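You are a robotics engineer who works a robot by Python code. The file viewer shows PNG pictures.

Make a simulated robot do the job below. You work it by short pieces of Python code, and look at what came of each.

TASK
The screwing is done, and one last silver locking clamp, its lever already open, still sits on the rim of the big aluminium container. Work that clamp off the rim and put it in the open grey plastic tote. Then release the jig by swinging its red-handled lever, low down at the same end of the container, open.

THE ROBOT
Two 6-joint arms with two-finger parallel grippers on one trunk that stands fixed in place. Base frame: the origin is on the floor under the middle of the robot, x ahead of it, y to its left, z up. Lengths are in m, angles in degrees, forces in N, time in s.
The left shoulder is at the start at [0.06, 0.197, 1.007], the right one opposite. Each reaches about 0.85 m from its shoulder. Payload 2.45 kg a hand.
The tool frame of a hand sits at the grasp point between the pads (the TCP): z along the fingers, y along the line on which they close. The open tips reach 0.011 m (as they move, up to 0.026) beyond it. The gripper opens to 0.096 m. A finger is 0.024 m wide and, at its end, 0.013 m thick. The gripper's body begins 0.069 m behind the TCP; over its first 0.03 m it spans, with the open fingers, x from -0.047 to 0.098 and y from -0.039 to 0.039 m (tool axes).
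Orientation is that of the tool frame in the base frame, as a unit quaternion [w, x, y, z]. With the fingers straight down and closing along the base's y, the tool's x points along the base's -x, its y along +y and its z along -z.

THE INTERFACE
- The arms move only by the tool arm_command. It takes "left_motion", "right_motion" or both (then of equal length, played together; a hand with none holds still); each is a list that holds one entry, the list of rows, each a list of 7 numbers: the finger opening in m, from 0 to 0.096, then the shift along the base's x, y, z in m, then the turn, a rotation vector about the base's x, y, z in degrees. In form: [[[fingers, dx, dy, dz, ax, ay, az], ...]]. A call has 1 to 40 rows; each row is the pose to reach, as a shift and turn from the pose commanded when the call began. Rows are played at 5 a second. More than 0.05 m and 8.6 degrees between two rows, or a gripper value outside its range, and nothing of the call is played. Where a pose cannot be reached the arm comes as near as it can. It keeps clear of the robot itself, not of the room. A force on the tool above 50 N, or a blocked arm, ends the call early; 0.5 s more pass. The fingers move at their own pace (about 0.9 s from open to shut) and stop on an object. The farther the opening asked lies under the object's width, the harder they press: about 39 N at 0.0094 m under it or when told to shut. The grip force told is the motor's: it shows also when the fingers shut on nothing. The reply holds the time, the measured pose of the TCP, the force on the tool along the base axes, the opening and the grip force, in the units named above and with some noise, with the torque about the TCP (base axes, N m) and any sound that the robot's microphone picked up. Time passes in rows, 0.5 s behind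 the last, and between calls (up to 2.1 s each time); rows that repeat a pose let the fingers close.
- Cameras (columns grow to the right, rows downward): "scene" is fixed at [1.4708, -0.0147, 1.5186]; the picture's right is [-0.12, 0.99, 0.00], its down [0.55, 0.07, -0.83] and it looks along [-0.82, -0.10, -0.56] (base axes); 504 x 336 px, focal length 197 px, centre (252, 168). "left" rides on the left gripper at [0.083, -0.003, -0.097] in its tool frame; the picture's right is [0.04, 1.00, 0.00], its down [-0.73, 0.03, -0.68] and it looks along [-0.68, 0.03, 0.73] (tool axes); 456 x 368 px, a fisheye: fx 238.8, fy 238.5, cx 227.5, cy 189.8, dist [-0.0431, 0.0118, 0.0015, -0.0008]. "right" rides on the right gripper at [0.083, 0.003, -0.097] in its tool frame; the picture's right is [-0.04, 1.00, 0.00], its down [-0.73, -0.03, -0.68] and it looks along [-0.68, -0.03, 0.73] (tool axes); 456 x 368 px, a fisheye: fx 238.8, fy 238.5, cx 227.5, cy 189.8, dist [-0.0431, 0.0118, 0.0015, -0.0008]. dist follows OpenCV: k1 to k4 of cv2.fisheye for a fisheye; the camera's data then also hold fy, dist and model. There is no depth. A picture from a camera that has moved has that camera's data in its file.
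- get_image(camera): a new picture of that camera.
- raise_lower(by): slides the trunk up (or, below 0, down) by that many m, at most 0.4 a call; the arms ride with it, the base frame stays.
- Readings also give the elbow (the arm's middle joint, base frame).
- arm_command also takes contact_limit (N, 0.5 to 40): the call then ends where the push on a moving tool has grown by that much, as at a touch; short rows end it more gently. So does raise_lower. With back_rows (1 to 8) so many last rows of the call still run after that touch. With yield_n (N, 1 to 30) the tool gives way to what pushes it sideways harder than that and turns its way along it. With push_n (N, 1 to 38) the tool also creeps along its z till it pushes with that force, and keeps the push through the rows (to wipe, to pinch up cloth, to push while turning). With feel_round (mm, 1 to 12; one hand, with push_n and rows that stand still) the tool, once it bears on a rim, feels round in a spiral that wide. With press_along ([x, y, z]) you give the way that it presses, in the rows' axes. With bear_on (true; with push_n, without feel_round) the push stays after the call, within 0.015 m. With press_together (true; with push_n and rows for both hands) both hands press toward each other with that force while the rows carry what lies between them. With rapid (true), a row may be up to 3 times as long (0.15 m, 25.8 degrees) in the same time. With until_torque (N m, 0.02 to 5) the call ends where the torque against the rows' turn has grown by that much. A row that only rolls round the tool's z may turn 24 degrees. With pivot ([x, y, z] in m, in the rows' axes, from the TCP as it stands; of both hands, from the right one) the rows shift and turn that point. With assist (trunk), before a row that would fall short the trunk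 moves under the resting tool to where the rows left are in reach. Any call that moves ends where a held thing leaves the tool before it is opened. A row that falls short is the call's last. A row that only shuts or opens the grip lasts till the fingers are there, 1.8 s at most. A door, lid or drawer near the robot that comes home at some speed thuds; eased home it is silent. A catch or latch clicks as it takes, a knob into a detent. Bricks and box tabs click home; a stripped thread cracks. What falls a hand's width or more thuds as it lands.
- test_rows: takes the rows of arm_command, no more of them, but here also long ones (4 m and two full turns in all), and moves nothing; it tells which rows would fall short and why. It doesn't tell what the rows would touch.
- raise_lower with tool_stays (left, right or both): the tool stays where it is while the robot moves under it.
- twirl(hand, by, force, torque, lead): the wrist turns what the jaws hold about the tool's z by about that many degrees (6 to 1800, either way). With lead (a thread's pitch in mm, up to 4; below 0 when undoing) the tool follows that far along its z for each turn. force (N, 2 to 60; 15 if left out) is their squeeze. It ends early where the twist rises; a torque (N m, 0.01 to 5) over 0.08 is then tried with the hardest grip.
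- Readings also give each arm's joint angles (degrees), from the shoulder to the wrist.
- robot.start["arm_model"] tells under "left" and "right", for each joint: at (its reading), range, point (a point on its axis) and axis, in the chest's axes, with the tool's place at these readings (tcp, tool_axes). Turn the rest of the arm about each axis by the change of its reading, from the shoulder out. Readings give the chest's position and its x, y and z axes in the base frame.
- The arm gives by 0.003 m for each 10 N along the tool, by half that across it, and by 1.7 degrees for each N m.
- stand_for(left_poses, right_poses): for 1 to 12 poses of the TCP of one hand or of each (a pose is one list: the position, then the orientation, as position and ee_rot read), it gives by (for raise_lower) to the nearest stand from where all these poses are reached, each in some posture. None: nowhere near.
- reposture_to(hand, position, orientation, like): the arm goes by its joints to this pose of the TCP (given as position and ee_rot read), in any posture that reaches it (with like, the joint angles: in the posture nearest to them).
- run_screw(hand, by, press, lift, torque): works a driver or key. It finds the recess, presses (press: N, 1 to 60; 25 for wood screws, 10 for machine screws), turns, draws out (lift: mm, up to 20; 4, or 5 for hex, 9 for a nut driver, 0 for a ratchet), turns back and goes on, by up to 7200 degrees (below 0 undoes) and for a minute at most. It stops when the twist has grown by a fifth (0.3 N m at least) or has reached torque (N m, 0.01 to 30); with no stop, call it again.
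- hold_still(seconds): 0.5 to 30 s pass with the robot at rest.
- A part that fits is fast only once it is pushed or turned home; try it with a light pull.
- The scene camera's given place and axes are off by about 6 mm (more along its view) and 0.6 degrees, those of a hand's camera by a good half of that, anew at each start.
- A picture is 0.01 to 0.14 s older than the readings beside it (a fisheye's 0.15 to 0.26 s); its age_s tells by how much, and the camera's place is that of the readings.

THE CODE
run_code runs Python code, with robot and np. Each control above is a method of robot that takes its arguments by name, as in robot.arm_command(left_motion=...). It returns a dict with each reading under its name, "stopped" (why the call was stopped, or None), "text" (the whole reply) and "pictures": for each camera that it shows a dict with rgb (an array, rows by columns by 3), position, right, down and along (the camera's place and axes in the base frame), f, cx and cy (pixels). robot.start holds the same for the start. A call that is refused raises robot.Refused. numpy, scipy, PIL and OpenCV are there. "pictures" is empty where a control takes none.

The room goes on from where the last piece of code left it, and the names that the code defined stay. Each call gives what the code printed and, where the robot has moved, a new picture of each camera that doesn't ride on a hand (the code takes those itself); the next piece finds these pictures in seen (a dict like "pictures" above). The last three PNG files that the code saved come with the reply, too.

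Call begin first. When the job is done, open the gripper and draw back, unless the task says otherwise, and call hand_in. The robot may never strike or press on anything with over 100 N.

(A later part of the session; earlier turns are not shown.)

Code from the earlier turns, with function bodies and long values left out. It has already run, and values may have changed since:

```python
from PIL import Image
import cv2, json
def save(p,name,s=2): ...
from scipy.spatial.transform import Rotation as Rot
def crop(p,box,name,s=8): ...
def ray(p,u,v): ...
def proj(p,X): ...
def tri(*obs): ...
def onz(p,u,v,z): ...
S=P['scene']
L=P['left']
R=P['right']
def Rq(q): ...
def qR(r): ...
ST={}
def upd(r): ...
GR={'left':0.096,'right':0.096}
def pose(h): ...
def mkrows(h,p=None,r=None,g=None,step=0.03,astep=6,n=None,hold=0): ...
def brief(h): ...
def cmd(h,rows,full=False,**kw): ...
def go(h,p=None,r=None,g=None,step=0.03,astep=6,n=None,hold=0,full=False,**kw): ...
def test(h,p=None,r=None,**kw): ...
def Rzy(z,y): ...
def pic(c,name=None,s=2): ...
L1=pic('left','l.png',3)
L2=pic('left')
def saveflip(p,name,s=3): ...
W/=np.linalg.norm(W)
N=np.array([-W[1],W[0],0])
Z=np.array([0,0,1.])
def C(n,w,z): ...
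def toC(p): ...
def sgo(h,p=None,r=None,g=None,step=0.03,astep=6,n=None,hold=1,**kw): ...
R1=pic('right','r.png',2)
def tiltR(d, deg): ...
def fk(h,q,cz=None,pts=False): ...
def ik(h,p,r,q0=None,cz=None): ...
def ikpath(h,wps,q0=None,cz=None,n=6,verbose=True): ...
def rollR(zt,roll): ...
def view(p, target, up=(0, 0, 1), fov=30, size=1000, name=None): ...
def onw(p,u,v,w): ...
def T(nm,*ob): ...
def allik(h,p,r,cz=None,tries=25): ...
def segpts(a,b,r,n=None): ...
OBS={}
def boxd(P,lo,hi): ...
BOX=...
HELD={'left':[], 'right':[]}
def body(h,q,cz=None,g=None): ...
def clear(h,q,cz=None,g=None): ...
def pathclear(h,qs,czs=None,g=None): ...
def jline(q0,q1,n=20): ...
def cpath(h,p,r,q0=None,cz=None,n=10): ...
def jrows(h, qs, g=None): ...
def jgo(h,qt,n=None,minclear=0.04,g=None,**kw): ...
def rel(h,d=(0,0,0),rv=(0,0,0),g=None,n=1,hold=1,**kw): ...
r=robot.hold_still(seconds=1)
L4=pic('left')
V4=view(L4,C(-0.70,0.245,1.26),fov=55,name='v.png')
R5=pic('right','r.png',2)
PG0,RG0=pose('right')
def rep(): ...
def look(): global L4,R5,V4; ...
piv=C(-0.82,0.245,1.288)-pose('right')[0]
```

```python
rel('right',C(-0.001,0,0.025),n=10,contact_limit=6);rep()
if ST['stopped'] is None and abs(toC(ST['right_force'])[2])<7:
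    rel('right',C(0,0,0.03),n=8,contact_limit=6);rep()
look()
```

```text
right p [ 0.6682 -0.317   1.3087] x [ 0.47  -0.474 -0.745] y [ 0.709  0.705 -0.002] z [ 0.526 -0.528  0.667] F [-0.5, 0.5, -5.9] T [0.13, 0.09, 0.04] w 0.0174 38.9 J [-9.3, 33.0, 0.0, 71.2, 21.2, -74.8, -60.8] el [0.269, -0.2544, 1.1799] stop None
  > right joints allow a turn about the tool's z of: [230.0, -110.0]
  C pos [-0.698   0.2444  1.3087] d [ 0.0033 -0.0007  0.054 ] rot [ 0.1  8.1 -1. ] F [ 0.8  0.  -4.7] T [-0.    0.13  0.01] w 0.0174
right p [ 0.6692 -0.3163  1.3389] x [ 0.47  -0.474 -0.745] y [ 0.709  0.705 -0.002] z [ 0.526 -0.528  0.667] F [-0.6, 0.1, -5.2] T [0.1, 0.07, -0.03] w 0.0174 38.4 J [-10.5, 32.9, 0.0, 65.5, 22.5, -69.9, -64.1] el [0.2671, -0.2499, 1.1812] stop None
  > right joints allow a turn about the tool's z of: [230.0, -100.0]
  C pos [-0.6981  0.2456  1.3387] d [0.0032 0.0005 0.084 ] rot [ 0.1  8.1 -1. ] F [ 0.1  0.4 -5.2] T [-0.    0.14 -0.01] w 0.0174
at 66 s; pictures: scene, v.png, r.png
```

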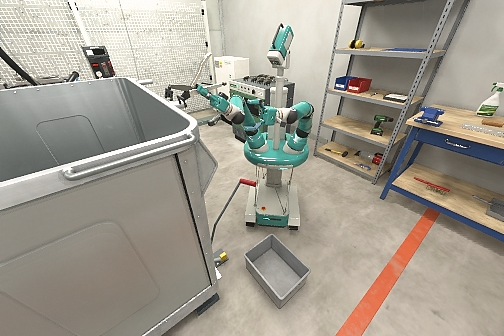

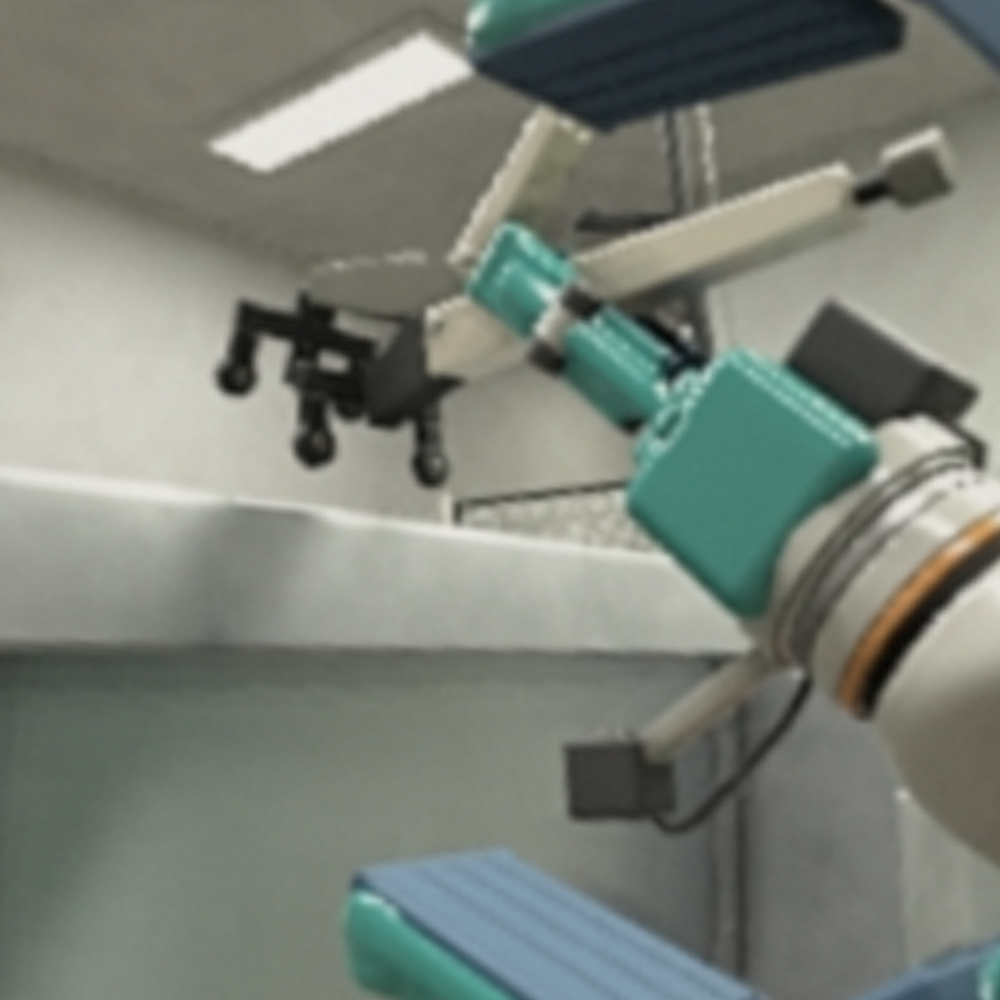

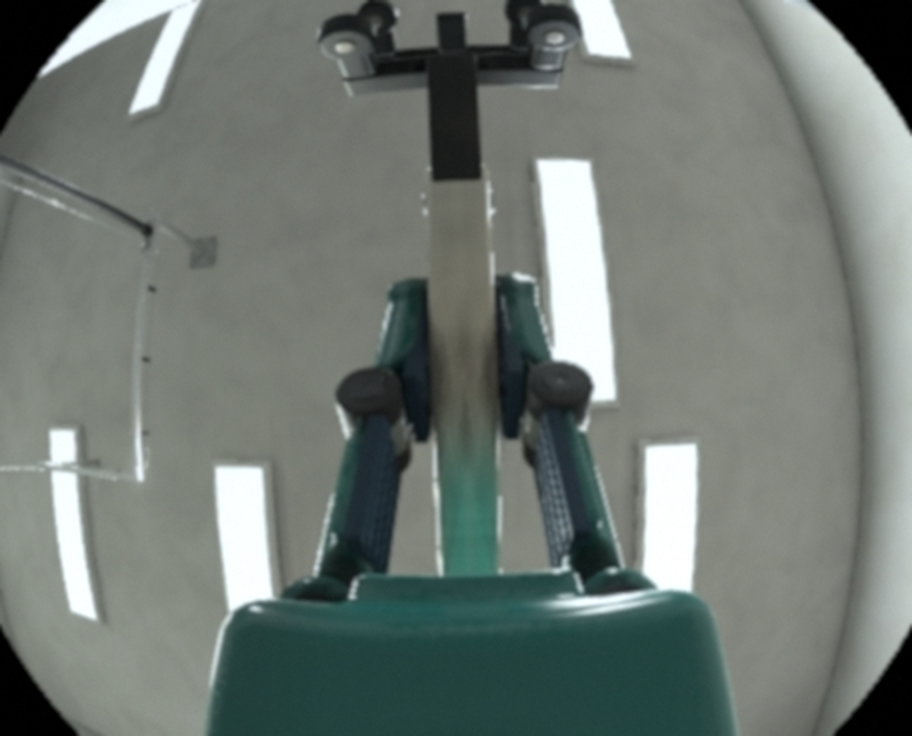

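```python
def toTool(X): return RG0.inv().apply(X-PG0)
pts=segpts(C(-0.585,.246,1.258),C(-0.79,.246,1.258),0.011)+segpts(C(-0.622,.246,1.376),C(-0.667,.246,1.35),0.009)+segpts(C(-0.667,.246,1.35),C(-0.733,.246,1.284),0.009)+segpts(C(-0.733,.246,1.284),C(-0.812,.246,1.302),0.009)
for w_ in(0.218,0.274): pts+=segpts(C(-0.822,w_,1.292),C(-0.834,w_,1.264),0.007)+segpts(C(-0.787,w_,1.258),C(-0.787,w_,1.232),0.007)
HELD['right']=[np.r_[toTool(v[:3]),v[3]] for v in pts]
OBS.pop('clamp')
BOX['fin']=(np.array([-0.85,0.38,0.9]),np.array([-0.68,0.47,1.25]))
qL=np.array([5,25,0,95,-40,-20,-17.])
for q in jline(ST['left_joint angles'],qL,4): print(fk('left',q)[0])
jgo('left',qL)
sgo('right',pose('right')[0]+0.10*N,step=0.015);rep()
```

```text
[ 0.6978 -0.1217  1.2535]
[ 0.7331 -0.0309  1.2118]
[0.7492 0.0645 1.1604]
[0.7421 0.1592 1.1006]
[0.7097 0.2467 1.0352]
  clearance {'pin': (0.501, 'hand', 0), 'red': (0.426, 'fing', 13), 'cont': (0.172, 'fing', 0), 'gusset': (0.448, 'fing', 0), 'fin': (0.062, 'fing', 0)}
left p [0.7084 0.2459 1.0334] x [-0.037  0.545 -0.837] y [0.278 0.81  0.516] z [ 0.96  -0.214 -0.181] F [0.3, -0.4, 1.0] T [0.01, -0.03, 0.02] w 0.0957 0.2 J [5.0, 24.7, 0.0, 95.4, -39.9, -20.1, -16.9] el [0.2335, 0.3089, 1.1872] stop None
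  > left joints allow a turn about the tool's z of: [150.0, -190.0]
right p [ 0.5966 -0.2472  1.3406] x [ 0.47  -0.476 -0.744] y [ 0.711  0.704 -0.002] z [ 0.524 -0.528  0.669] F [-0.1, 0.3, -4.5] T [0.09, 0.04, 0.01] w 0.0174 38.9 J [-20.5, 23.6, 0.0, 85.7, 25.9, -83.8, -68.7] el [0.2134, -0.2421, 1.217] stop None
  > right joints allow a turn about the tool's z of: [240.0, -100.0]
  C pos [-0.5983  0.2439  1.341 ] d [ 0.103  -0.0012  0.0863] rot [ 0.1  8.1 -1. ] F [ 0.9 -0.6 -4.5] T [ 0.03  0.13 -0.01] w 0.0174
at 73 s; pictures: scene
```

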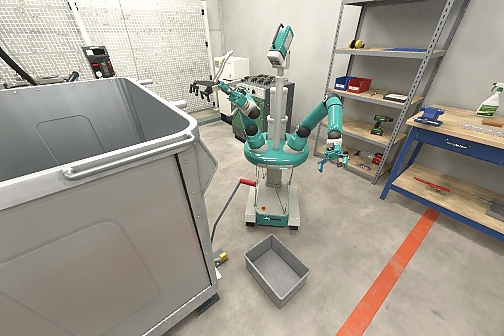

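```python
rl=tiltR([0.35,-0.9,0],88);ql=allik('left',[0.52,0.42,0.98],rl,tries=10)
ql=min(ql,key=lambda q:np.abs(q-np.array(ST['left_joint angles'])).sum())
for q in jline(ST['left_joint angles'],ql,4): print(fk('left',q)[0])
jgo('left',ql)
L5=pic('left','l.png',3)
```

```text
q [ 15.  29.   0.  55. -17.  90. -85.] el [0.25 0.34 1.16] wr [0.52 0.43 1.2 ]
  q [ 15.  29.   0.  55. 163. -90.  95.] el [0.25 0.34 1.16] wr [0.52 0.43 1.2 ]
[0.7078 0.2471 1.0368]
[0.705  0.3316 0.9971]
[0.663  0.3921 0.9696]
[0.5965 0.4201 0.9619]
[0.52 0.42 0.98]
  clearance {'pin': (0.741, 'upper', 0), 'red': (0.426, 'fing', 0), 'cont': (0.477, 'fing', 0), 'gusset': (0.743, 'fing', 0), 'fin': (0.347, 'fing', 0)}
left p [0.5234 0.4191 0.9784] x [-0.364  0.931 -0.036] y [ 0.931  0.364 -0.007] z [ 0.007 -0.036 -0.999] F [0.4, 0.0, 0.3] T [-0.01, 0.04, 0.02] w 0.0957 0.1 J [14.7, 29.6, 0.0, 53.9, -17.3, 91.3, -84.6] el [0.2521, 0.3395, 1.1613] stop None
  > left joints allow a turn about the tool's z of: [80.0, -250.0]
at 79 s; pictures: scene, l.png
```

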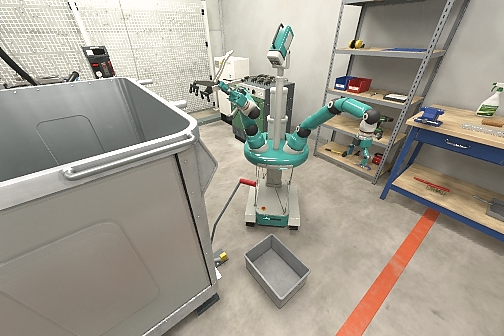

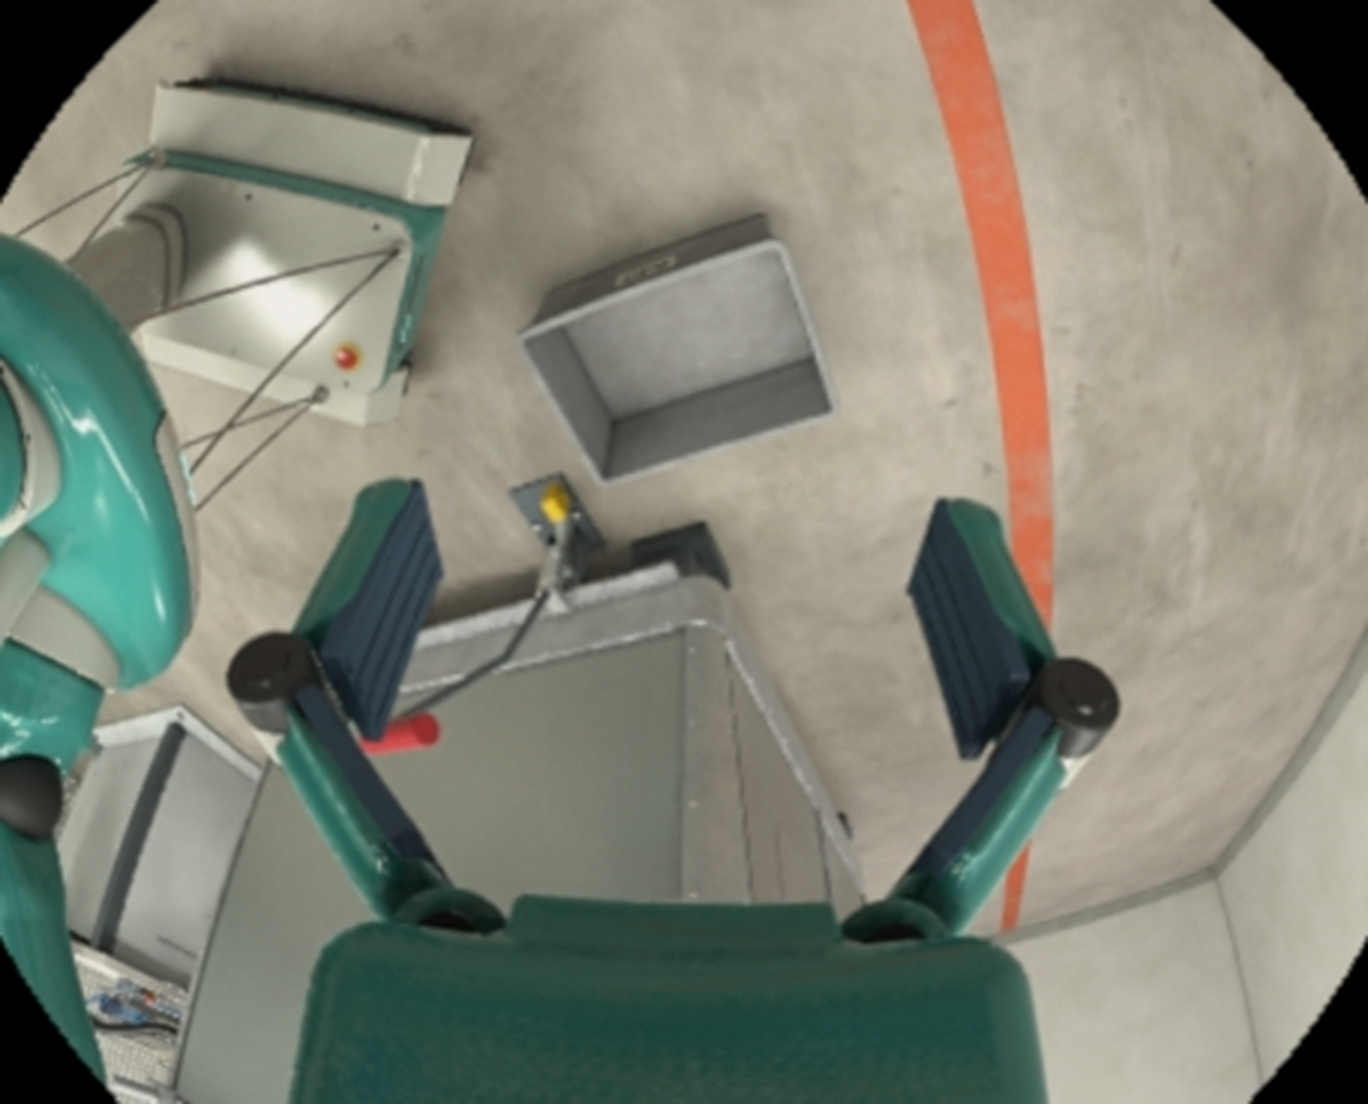

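```python
def TB(nm,*ob):
    X,e=tri(*ob);print(nm,X,'C',toC(X),e);return X
c1=TB('c1',(S,271.5,234),(L,188,36),(L5,173.5,113),(R1,310,69.5))
c2=TB('c2',(S,311,270),(L,241.5,87),(L5,260,80),(R1,349,120))
c3=TB('c3',(S,281,299.5),(L,204,120),(L5,277.5,137.5),(R1,315,148))
c4=TB('c4',(S,244,254.5),(L,151,76),(L5,201,161),(R1,272,107))
h1=TB('red end',(S,255.5,184),(L,114,77),(R,381,148),(L1,226,48),(R1,325,131),(L5,143,243))
h0=TB('red root',(S,240.5,180.5),(L,84,61),(R,350,120),(L1,193,66),(R1,290,107),(L2,175,22))
bend=TB('bend',(S,215,225),(R,260,119),(L1,224,71),(L2,207,33),(L5,168,219),(R1,226,113))
yel=TB('yellow',(S,223,256),(L,127,66),(R,258.5,93),(L1,230,36),(L5,185,166),(R1,232.5,90.5))
print(np.linalg.norm(c2-c1),np.linalg.norm(c3-c2),np.linalg.norm(c4-c3),np.linalg.norm(c1-c4))
```

```text
c1 [0.4381 0.0133 0.1819] C [-0.3022  0.3175  0.1819] [0.0114, 0.004, 0.0121, 0.0134]
c2 [0.7026 0.2844 0.1829] C [-0.2997  0.6963  0.1829] [0.0175, 0.0037, 0.0092, 0.0156]
c3 [0.8982 0.0911 0.1836] C [-0.5747  0.6963  0.1836] [0.0061, 0.0033, 0.0119, 0.0124]
c4 [ 0.6389 -0.1754  0.1902] C [-0.5776  0.3245  0.1902] [0.0034, 0.0013, 0.005, 0.0044]
red end [ 0.4846 -0.1162  0.7246] C [-0.4263  0.258   0.7246] [0.0089, 0.0036, 0.0041, 0.0086, 0.0074, 0.0047]
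red root [ 0.4226 -0.2233  0.7029] C [-0.4575  0.1384  0.7029] [0.006, 0.0035, 0.0045, 0.0075, 0.0042, 0.0036]
bend [ 0.5758 -0.3986  0.403 ] C [-0.6897  0.1214  0.403 ] [0.014, 0.0085, 0.0129, 0.0066, 0.0021, 0.0064]
yellow [ 0.5951 -0.3633  0.0519] C [-0.6786  0.1601  0.0519] [0.0141, 0.0059, 0.0072, 0.0117, 0.0075, 0.0061]
0.3787832618958911 0.2750714707730033 0.37184785627155764 0.27559463881809415
at 79 s; pictures: none, as the robot has not moved
```

```python
OBS['red']=np.array(segpts(h0,h1,0.02)+segpts(h0,bend,0.012)+segpts(bend,C(-0.76,0.13,0.15),0.012)+segpts(C(-0.76,0.14,0.1),yel,0.03))
tn0,tn1,tw0,tw1=-0.577,-0.300,0.320,0.696;th=0.015
BOX['t_nearN']=(np.array([tn1-th,tw0,0]),np.array([tn1,tw1,0.187]));BOX['t_farN']=(np.array([tn0,tw0,0]),np.array([tn0+th,tw1,0.187]))
BOX['t_w0']=(np.array([tn0,tw0,0]),np.array([tn1,tw0+th,0.187]));BOX['t_w1']=(np.array([tn0,tw1-th,0]),np.array([tn1,tw1,0.187]))
def placeR(roll,pit=20.7):
    a=np.radians(pit);z=-np.cos(a)*Z+np.sin(a)*W;x=np.cos(a)*W+np.sin(a)*Z
    return Rot.from_rotvec(W*np.radians(roll))*Rot.from_matrix(np.c_[x,np.cross(z,x),z])
for roll in(-20,-30,-35):
    r=placeR(roll);H=np.array(HELD['right']);Hw=r.apply(H[:,:3]);low=(Hw[:,2]-H[:,3]).min()
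    print(roll,'z',toC(r.apply([0,0,1])),'low',low,'n',(Hw@N).min(),(Hw@N).max(),'w',(Hw@W).min(),(Hw@W).max(), 'lever low',(Hw[15:20,2]-0.009).min())
    p=C(-0.46,0.497,0.006-low)
    for q in allik('right',p,r,0.53,10): print({k:(round(v[0],3),v[1]) for k,v in clear('right',q,0.53,0.09).items()})
```

```text
-20 z [-0.3199  0.3535 -0.879 ] low -0.09131316376789139 n -0.0518708205160691 0.023863518068423375 w -0.1149450265534583 0.12241537845801514 lever low -0.08834129475496647
  q [-14. 101.   0.  41. 118. -26.  14.] el [ 0.37 -0.09  0.47] wr [0.57 0.02 0.29]
  q [ -14.  101.    0.   41.  -62.   26. -166.] el [ 0.37 -0.09  0.47] wr [0.57 0.02 0.29]
{'pin': (np.float64(0.708), 'upper'), 'red': (np.float64(0.183), 'upper'), 'cont': (np.float64(0.281), 'fing'), 'gusset': (np.float64(0.473), 'upper'), 'fin': (np.float64(0.528), 'upper'), 't_nearN': (np.float64(0.059), 'hand'), 't_farN': (np.float64(0.035), 'fing'), 't_w0': (np.float64(0.038), 'held'), 't_w1': (np.float64(0.055), 'held')}
{'pin': (np.float64(0.708), 'upper'), 'red': (np.float64(0.183), 'upper'), 'cont': (np.float64(0.281), 'fing'), 'gusset': (np.float64(0.473), 'upper'), 'fin': (np.float64(0.528), 'upper'), 't_nearN': (np.float64(0.059), 'hand'), 't_farN': (np.float64(0.035), 'fing'), 't_w0': (np.float64(0.038), 'held'), 't_w1': (np.float64(0.055), 'held')}
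-30 z [-0.4677  0.3535 -0.8101] low -0.08609847324866196 n -0.061700202780540295 0.020722749623088153 w -0.11494502655345828 0.12241537845801513 lever low -0.08182158988888544
  q [ -16.  103.    0.   42.  -86.   30. -145.] el [ 0.37 -0.08  0.46] wr [0.55 0.05 0.27]
  q [-16. 103.   0.  42.  94. -30.  35.] el [ 0.37 -0.08  0.46] wr [0.55 0.05 0.27]
{'pin': (np.float64(0.709), 'upper'), 'red': (np.float64(0.202), 'upper'), 'cont': (np.float64(0.275), 'held'), 'gusset': (np.float64(0.485), 'upper'), 'fin': (np.float64(0.543), 'upper'), 't_nearN': (np.float64(0.031), 'hand'), 't_farN': (np.float64(0.033), 'held'), 't_w0': (np.float64(0.038), 'held'), 't_w1': (np.float64(0.055), 'held')}
{'pin': (np.float64(0.709), 'upper'), 'red': (np.float64(0.202), 'upper'), 'cont': (np.float64(0.275), 'held'), 'gusset': (np.float64(0.485), 'upper'), 'fin': (np.float64(0.543), 'upper'), 't_nearN': (np.float64(0.031), 'hand'), 't_farN': (np.float64(0.033), 'held'), 't_w0': (np.float64(0.038), 'held'), 't_w1': (np.float64(0.055), 'held')}
-35 z [-0.5365  0.3535 -0.7663] low -0.08465200064657971 n -0.06592840668470257 0.018909496613427577 w -0.11494502655345828 0.12241537845801513 lever low -0.07771690243617899
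  q [ -17.  105.    0.   42.  -94.   33. -138.] el [ 0.36 -0.07  0.45] wr [0.54 0.06 0.26]
  q [-17. 105.   0.  42.  86. -33.  42.] el [ 0.36 -0.07  0.45] wr [0.54 0.06 0.26]
{'pin': (np.float64(0.709), 'upper'), 'red': (np.float64(0.213), 'upper'), 'cont': (np.float64(0.269), 'held'), 'gusset': (np.float64(0.491), 'upper'), 'fin': (np.float64(0.553), 'upper'), 't_nearN': (np.float64(0.017), 'hand'), 't_farN': (np.float64(0.029), 'held'), 't_w0': (np.float64(0.038), 'held'), 't_w1': (np.float64(0.055), 'held')}
{'pin': (np.float64(0.709), 'upper'), 'red': (np.float64(0.213), 'upper'), 'cont': (np.float64(0.269), 'held'), 'gusset': (np.float64(0.491), 'upper'), 'fin': (np.float64(0.553), 'upper'), 't_nearN': (np.float64(0.017), 'hand'), 't_farN': (np.float64(0.029), 'held'), 't_w0': (np.float64(0.038), 'held'), 't_w1': (np.float64(0.055), 'held')}
at 79 s; pictures: none, as the robot has not moved
```

```python
RP=placeR(-30);PP=C(-0.46,0.497,0.092)
qP,_=ik('right',PP,RP,[-16,103,0,42,94,-30,35],0.53)
qH,_=ik('right',PP+C(0.02,0,0.24),RP,qP,0.53);print(qH)
def mn(res): return {k:v for k,v in res.items() if v[0]<0.15}
import io,contextlib
def pc(*a,**k):
    with contextlib.redirect_stdout(io.StringIO()): r=pathclear(*a,**k)
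    return mn(r)
for qD in ([-40,45,0,95,70,-35,0],[-45,35,0,105,70,-35,0],[-35,30,0,110,70,-30,0],[-45,55,0,85,80,-35,10]):
    p,r,Ps=fk('right',qD,0.53,True);print(qD,'tcp',p,'z',r.apply([0,0,1]).round(2),'el',Ps[3].round(2),'wr',Ps[5].round(2))
    print('  to D',pc('right',jline(ST['right_joint angles'],qD)))
    print('  down',pc('right',[qD]*14,np.linspace(0.92,0.53,14)))
    print('  to H',pc('right',jline(qD,qH),[0.53]*21))
```

```text
[-26.4792  67.8438   0.      73.6012 106.8707 -36.7766  29.8398]
[-40, 45, 0, 95, 70, -35, 0] tcp [0.6136 0.1252 0.5481] z [ 0.87  0.19 -0.46] el [ 0.26 -0.11  0.79] wr [0.42 0.08 0.65]
  to D {'cont': (0.054, 'held', 2), 'fin': (-0.009, 'held', 5)}
  down {'red': (0.104, 'fore', 13)}
  to H {'red': (0.056, 'upper', 20), 't_nearN': (0.146, 'held', 20), 't_farN': (0.094, 'held', 20), 't_w0': (0.075, 'held', 20), 't_w1': (0.098, 'held', 20)}
[-45, 35, 0, 105, 70, -35, 0] tcp [0.5558 0.1279 0.5941] z [ 0.86  0.26 -0.44] el [ 0.22 -0.14  0.82] wr [0.37 0.07 0.69]
  to D {'cont': (0.058, 'held', 1), 'fin': (-0.007, 'held', 4)}
  down {'red': (0.128, 'held', 11)}
  to H {'red': (0.056, 'upper', 20), 't_nearN': (0.146, 'held', 20), 't_farN': (0.094, 'held', 20), 't_w0': (0.075, 'held', 20), 't_w1': (0.098, 'held', 20)}
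[-35, 30, 0, 110, 70, -30, 0] tcp [0.5794 0.0408 0.5695] z [ 0.83  0.2  -0.52] el [ 0.22 -0.18  0.83] wr [ 0.39 -0.    0.68]
  to D {'cont': (0.052, 'held', 2), 'fin': (-0.009, 'held', 6)}
  down {'red': (0.064, 'hand', 10), 'fin': (0.145, 'held', 0)}
  to H {'red': (0.054, 'fore', 12), 't_nearN': (0.146, 'held', 20), 't_farN': (0.094, 'held', 20), 't_w0': (0.075, 'held', 20), 't_w1': (0.098, 'held', 20)}
[-45, 55, 0, 85, 80, -35, 10] tcp [0.6003 0.1979 0.5082] z [ 0.83  0.22 -0.52] el [ 0.27 -0.06  0.76] wr [0.42 0.15 0.62]
  to D {'cont': (0.054, 'held', 1), 'fin': (-0.009, 'held', 5)}
  down {'red': (0.138, 'fore', 13)}
  to H {'red': (0.056, 'upper', 20), 't_nearN': (0.139, 'held', 16), 't_farN': (0.094, 'held', 20), 't_w0': (0.075, 'held', 20), 't_w1': (0.098, 'held', 20)}
at 79 s; pictures: none, as the robot has not moved
```

```python
def otherarm(h,cz=None):
    o='left' if h=='right' else 'right';OBS['other']=np.vstack(list(body(o,ST[o+'_joint angles'],cz).values()))
otherarm('right')
q1=np.array([-50,25,0,90,30,-75,-60.]);qD=np.array([-46,50,0,90,80,-35,10.])
print(pc('right',jline(ST['right_joint angles'],q1)),fk('right',q1)[0])
print(pc('right',jline(q1,qD)),fk('right',qD)[0])
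```

```text
{'cont': (0.066, 'held', 0), 'fin': (0.093, 'held', 4)} [0.5131 0.0357 1.3735]
{'other': (0.12, 'hand', 20)} [0.5832 0.1878 0.9219]
at 79 s; pictures: none, as the robot has not moved
```

```python
if jgo('right',q1,n=16):
    if jgo('right',qD,n=32):
        rep()
R6=pic('right','r.png',2);L6=pic('left','l.png',2)
```

```text
clearance {'pin': (0.238, 'upper', 0), 'red': (0.344, 'upper', 0), 'other': (0.193, 'fore', 16), 'cont': (0.066, 'held', 0), 'gusset': (0.267, 'held', 0), 'fin': (0.093, 'held', 3), 't_nearN': (0.794, 'upper', 16), 't_farN': (0.867, 'upper', 0), 't_w0': (0.794, 'upper', 16), 't_w1': (1.018, 'upper', 16)}
right p [0.5152 0.0355 1.3701] x [ 0.657 -0.027 -0.753] y [0.09  0.995 0.043] z [ 0.748 -0.095  0.656] F [-0.8, 0.3, -5.2] T [0.02, 0.12, -0.01] w 0.0174 38.7 J [-49.9, 25.3, 0.0, 90.0, 30.0, -75.4, -59.9] el [0.1727, -0.1697, 1.2358] stop None
  > right joints allow a turn about the tool's z of: [230.0, -110.0]
  clearance {'pin': (0.323, 'upper', 0), 'red': (0.29, 'held', 32), 'other': (0.12, 'hand', 32), 'cont': (0.334, 'held', 0), 'gusset': (0.4, 'upper', 0), 'fin': (0.225, 'held', 3), 't_nearN': (0.644, 'held', 32), 't_farN': (0.709, 'held', 32), 't_w0': (0.711, 'held', 32), 't_w1': (0.645, 'held', 32)}
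NOT MOVED: right hand would fall short: row 13, 14, 15, 16, 17, 18, 19, 20, 21, 22, 23, 24, 25, 26, 27, 28, 29, 30, 31, 32, 33 (row 13: the arm would meet the robot's body; short by 0.008 m and 2.0 degrees; no clear posture reaches the last pose from here; it does with the tool turned by [7.0, 4.0, 13.0] degrees about the base axes; with assist the robot looks for a place from which the rows are in reach)
at 83 s; pictures: scene, r.png, l.png
```

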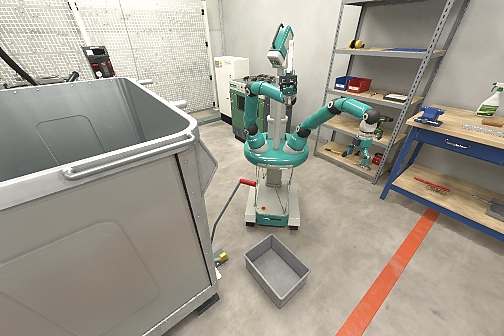

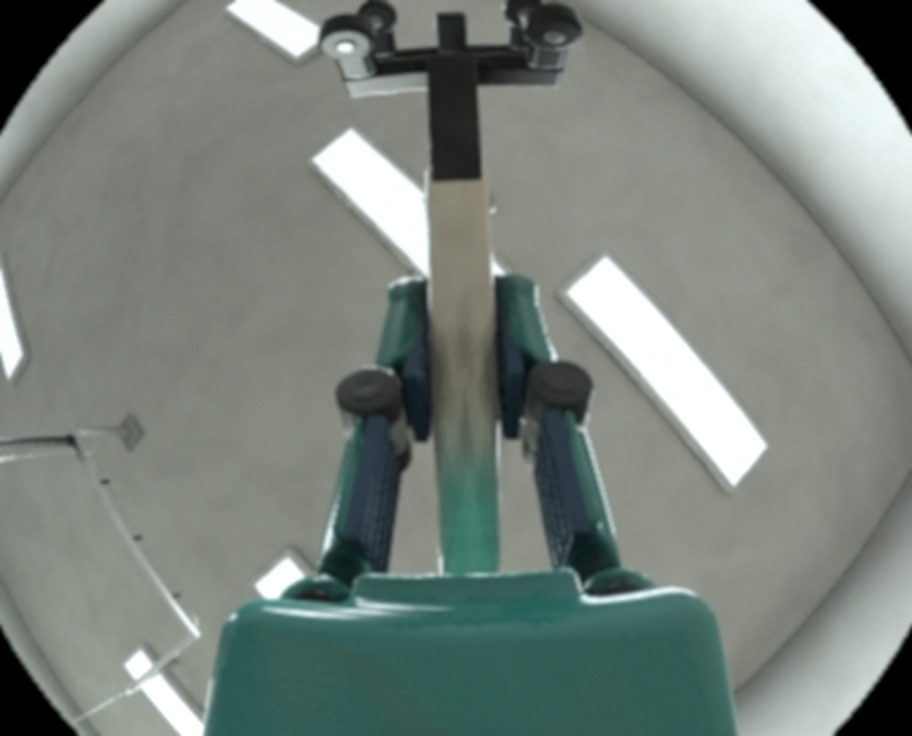

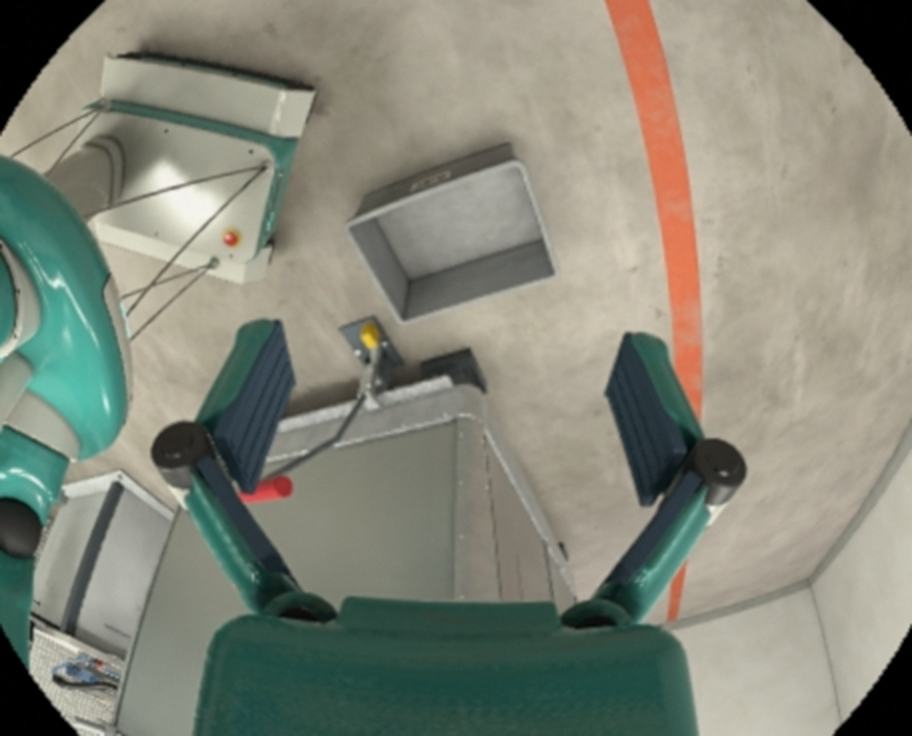

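```python
def tq(h,wps,n=12):
    qs=[np.array(ST[h+'_joint angles'],float)]
    for w in wps: qs+=jline(qs[-1],w,n)[1:]
    t=robot.test_rows(**{h+'_motion':[jrows(h,qs)]});print('   ',t['text'][:330]);return t
for qD in ([-40,45,0,95,70,-35,0],[-36,48,0,92,80,-35,10],[-32,45,0,95,80,-35,10]):
    print(qD);tq('right',[qD,qH,qP])
print(robot.stand_for(right_poses=[list(map(float,PP))+qR(RP),list(map(float,PP+C(0.02,0,0.24)))+qR(RP)])['text'])
```

```text
[-40, 45, 0, 95, 70, -35, 0]
    every row is in reach
[-36, 48, 0, 92, 80, -35, 10]
    every row is in reach
[-32, 45, 0, 95, 80, -35, 10]
    every row is in reach
by: None
at 83 s; pictures: scene
```

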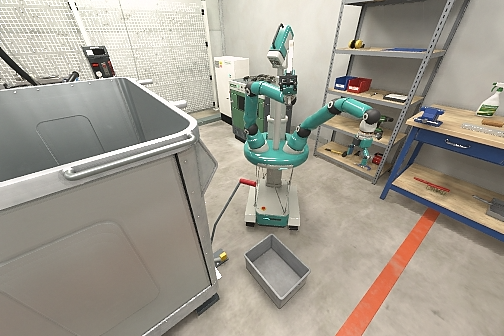

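```python
qD=np.array([-39,46,0,94,75,-35,5.])
if jgo('right',qD,n=30):
    rep();OBS.pop('other')
    res=pc('right',[ST['right_joint angles']]*14,np.linspace(0.92,0.53,14));print(res)
    print(pc('left',[ST['left_joint angles']]*14,np.linspace(0.92,0.53,14)))
    if min([v[0] for v in res.values()]+[1])>0.06:
        upd(robot.raise_lower(by=-0.2));brief('right');print(ST['chest position'],ST['trunk travel left (down, up)'])
R6=pic('right','r.png',2);L6=pic('left','l.png',2)
```

```text
clearance {'pin': (0.323, 'upper', 0), 'red': (0.268, 'hand', 30), 'other': (0.183, 'fore', 10), 'cont': (0.291, 'held', 27), 'gusset': (0.4, 'upper', 0), 'fin': (0.168, 'held', 27), 't_nearN': (0.638, 'held', 30), 't_farN': (0.671, 'held', 30), 't_w0': (0.692, 'held', 30), 't_w1': (0.641, 'held', 30)}
right p [0.6189 0.1142 0.919 ] x [-0.303  0.93  -0.207] y [0.442 0.329 0.834] z [ 0.844  0.161 -0.511] F [0.6, 0.4, -5.3] T [-0.06, 0.11, -0.01] w 0.0174 39.3 J [-38.9, 45.8, 0.0, 94.5, 74.6, -34.9, 5.7] el [0.2644, -0.1118, 1.1745] stop None
  > right joints allow a turn about the tool's z of: [160.0, -180.0]
  C pos [-0.3598  0.5164  0.9192] d [ 0.3415  0.2713 -0.3355] rot [-41.3 102.5  51.5] F [-1.3  0.5 -5.2] T [ 0.13  0.07 -0.02] w 0.0174
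{'red': (0.097, 'fore', 12)}
{}
right p [0.6166 0.1135 0.7196] x [-0.299  0.93  -0.212] y [0.439 0.332 0.835] z [ 0.847  0.157 -0.508] F [0.2, -0.2, -5.4] T [-0.05, 0.11, -0.01] w 0.0174 38.8 J [-38.9, 45.8, 0.0, 94.8, 73.7, -35.2, 6.5] el [0.2676, -0.1088, 0.9779] stop None
[0.0008, -0.0003, 0.7211] [-0.197, 0.393]
at 93 s; pictures: scene, r.png, l.png
```

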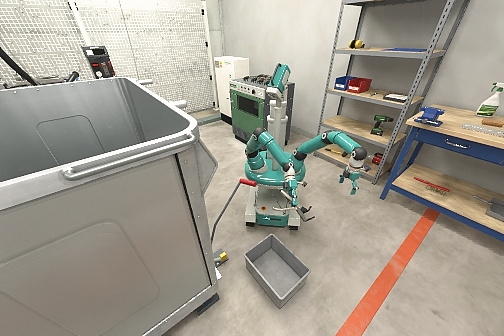

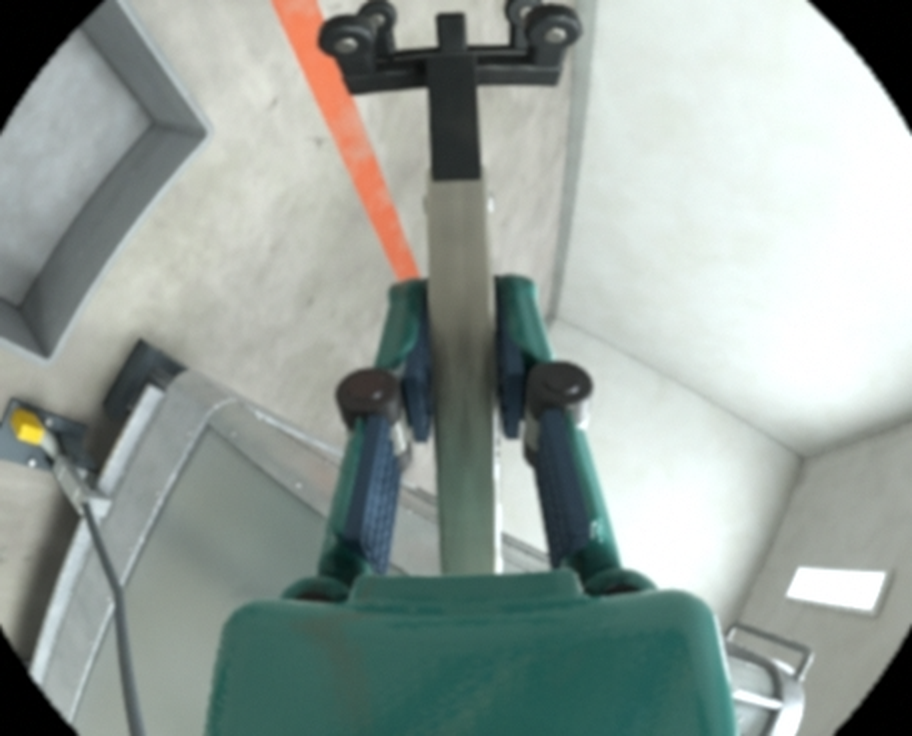

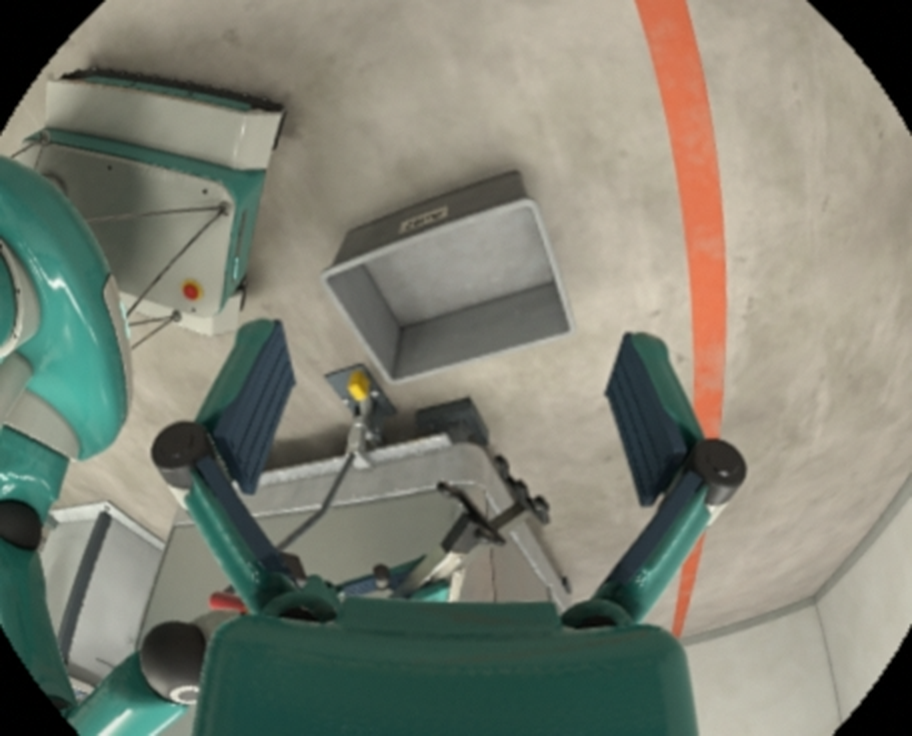

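```python
upd(robot.raise_lower(by=-0.19));brief('right');brief('left');print(ST['chest position'],ST['trunk travel left (down, up)'])
qP,_=ik('right',PP,RP,qP);qH,_=ik('right',PP+C(0.025,0,0.21),RP,qP);print(qP,qH)
print(pc('right',jline(ST['right_joint angles'],qH)))
tq('right',[qH,qP])
R6=pic('right','r.png',2);L6=pic('left','l.png',3)
```

```text
right p [0.6177 0.1145 0.5312] x [-0.299  0.93  -0.212] y [0.439 0.332 0.835] z [ 0.847  0.157 -0.508] F [-0.2, 0.5, -5.0] T [0.0, 0.09, -0.02] w 0.0174 38.8 J [-38.9, 45.9, 0.0, 94.7, 73.7, -35.1, 6.5] el [0.266, -0.1098, 0.7888] stop None
left p [0.5235 0.4205 0.5888] x [-0.364  0.931 -0.036] y [ 0.931  0.364 -0.007] z [ 0.007 -0.036 -0.999] F [0.0, 0.2, -0.9] T [0.02, 0.01, 0.02] w 0.0957 0.1 J [14.7, 29.6, 0.0, 54.2, -17.3, 91.0, -84.5] el [0.2525, 0.3378, 0.7741] stop None
[0.0002, -0.0001, 0.5325] [-0.007, 0.583]
[-15.962  104.0567   0.      41.3841  94.1925 -29.8878  34.8778] [-25.8837  71.4092   0.      73.3188 102.1705 -35.6066  35.0717]
{'red': (0.06, 'upper', 18), 't_nearN': (0.127, 'held', 20), 't_farN': (0.081, 'held', 20), 't_w0': (0.052, 'held', 20), 't_w1': (0.076, 'held', 20)}
    every row is in reach
at 96 s; pictures: scene, r.png, l.png
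```

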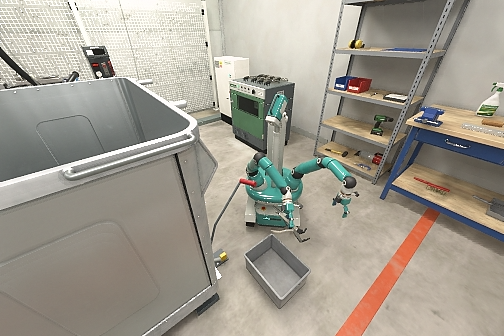

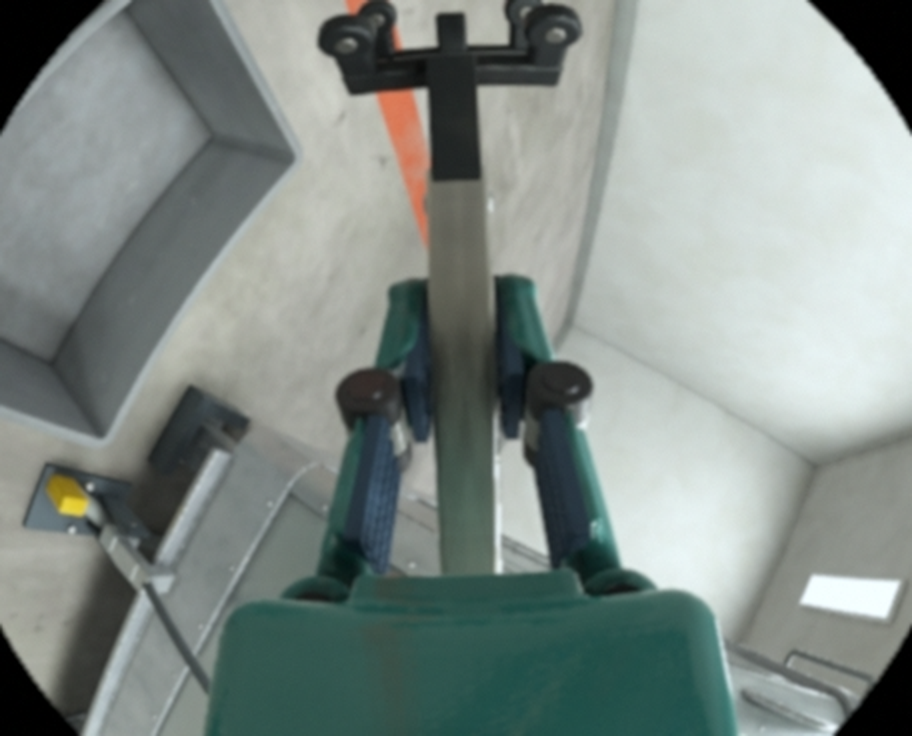

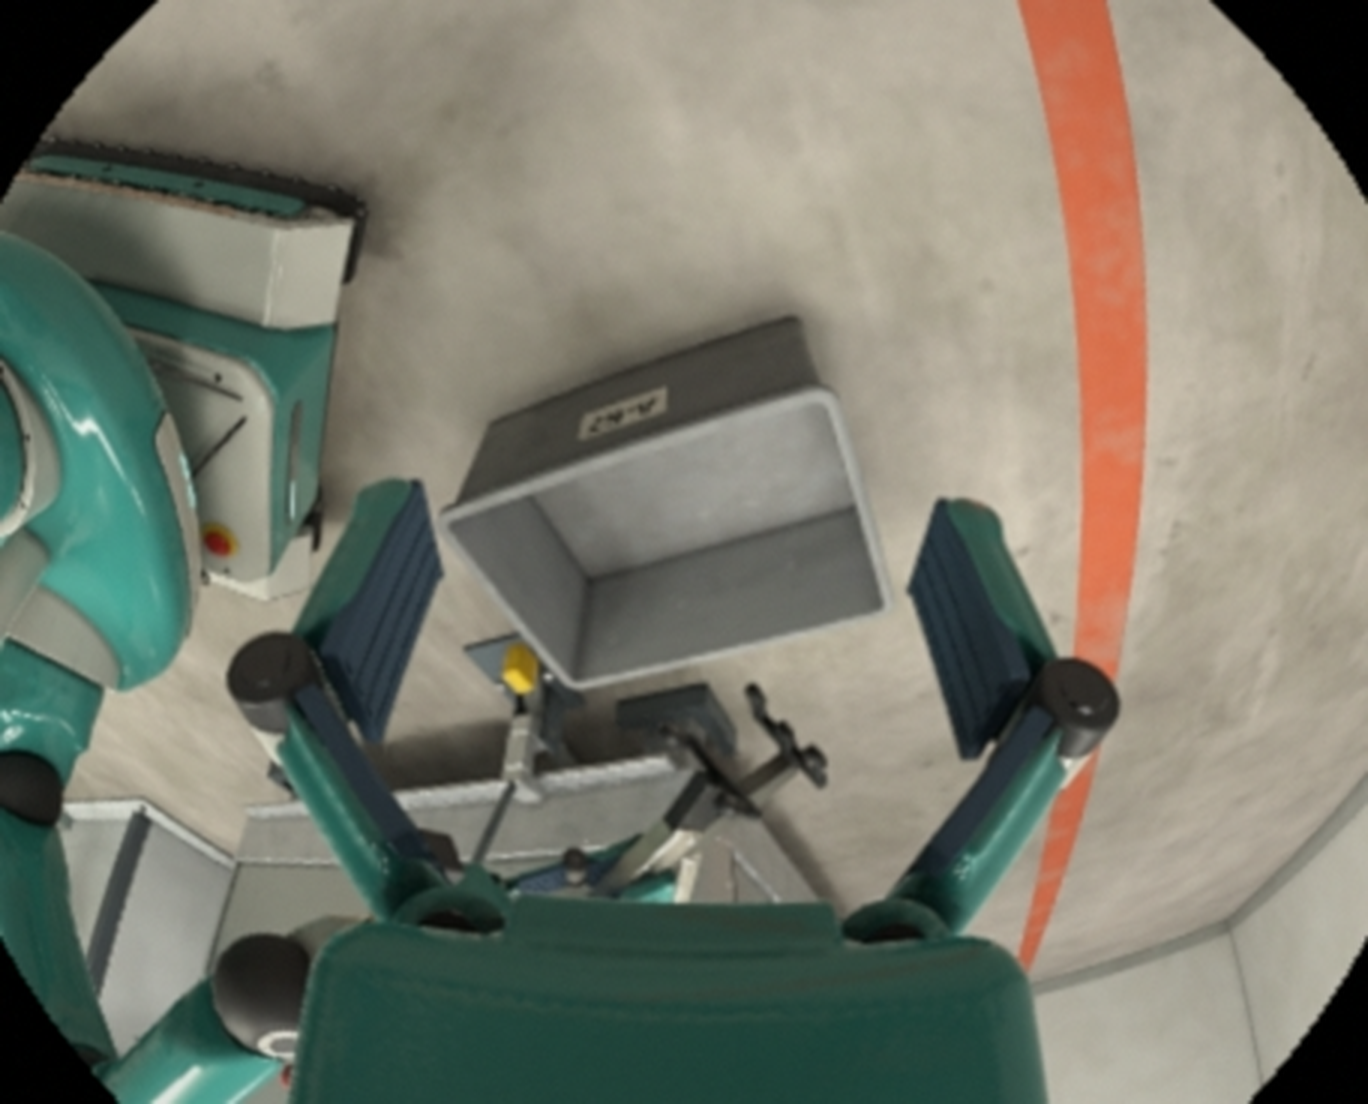

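```python
jgo('right',qH,n=24);rep()
def draw(p,name,pts,s=3):
    im=cv2.resize(p['rgb'],None,fx=s,fy=s,interpolation=cv2.INTER_CUBIC)
    for X in pts:
        u=(proj(p,X[:3])+0.5)*s;cv2.circle(im,(int(u[0]),int(u[1])),3,(255,0,255),-1)
    Image.fromarray(im).save(name)
p,r=pose('right');hp=[p+r.apply(v[:3]) for v in HELD['right']]
tp=[C(n_,w_,0.185) for n_ in(tn0,tn1) for w_ in (tw0,tw1)]
R6=pic('right');L6=pic('left');draw(R6,'r.png',tp,2);draw(L6,'l.png',hp[::2]+tp)
```

```text
clearance {'pin': (0.509, 'upper', 0), 'red': (0.06, 'upper', 21), 'cont': (0.266, 'held', 11), 'gusset': (0.4, 'upper', 7), 'fin': (0.392, 'held', 0), 't_nearN': (0.127, 'held', 24), 't_farN': (0.081, 'held', 24), 't_w0': (0.052, 'held', 24), 't_w1': (0.076, 'held', 24)}
right p [0.6609 0.0482 0.2985] x [0.536 0.79  0.299] y [ 0.616 -0.608  0.501] z [ 0.577 -0.084 -0.812] F [0.3, -0.5, -4.5] T [0.0, 0.08, -0.04] w 0.0174 38.4 J [-26.0, 71.9, 0.0, 72.4, 103.2, -36.1, 33.9] el [0.3558, -0.087, 0.6489] stop None
  > right joints allow a turn about the tool's z of: [140.0, -200.0]
  C pos [-0.4365  0.4991  0.2988] d [ 0.2648  0.254  -0.9559] rot [-106.7   98.2    9.5] F [-0.3 -0.9 -4.9] T [0.08 0.04 0.  ] w 0.0174
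at 103 s; pictures: scene, r.png, l.png
```

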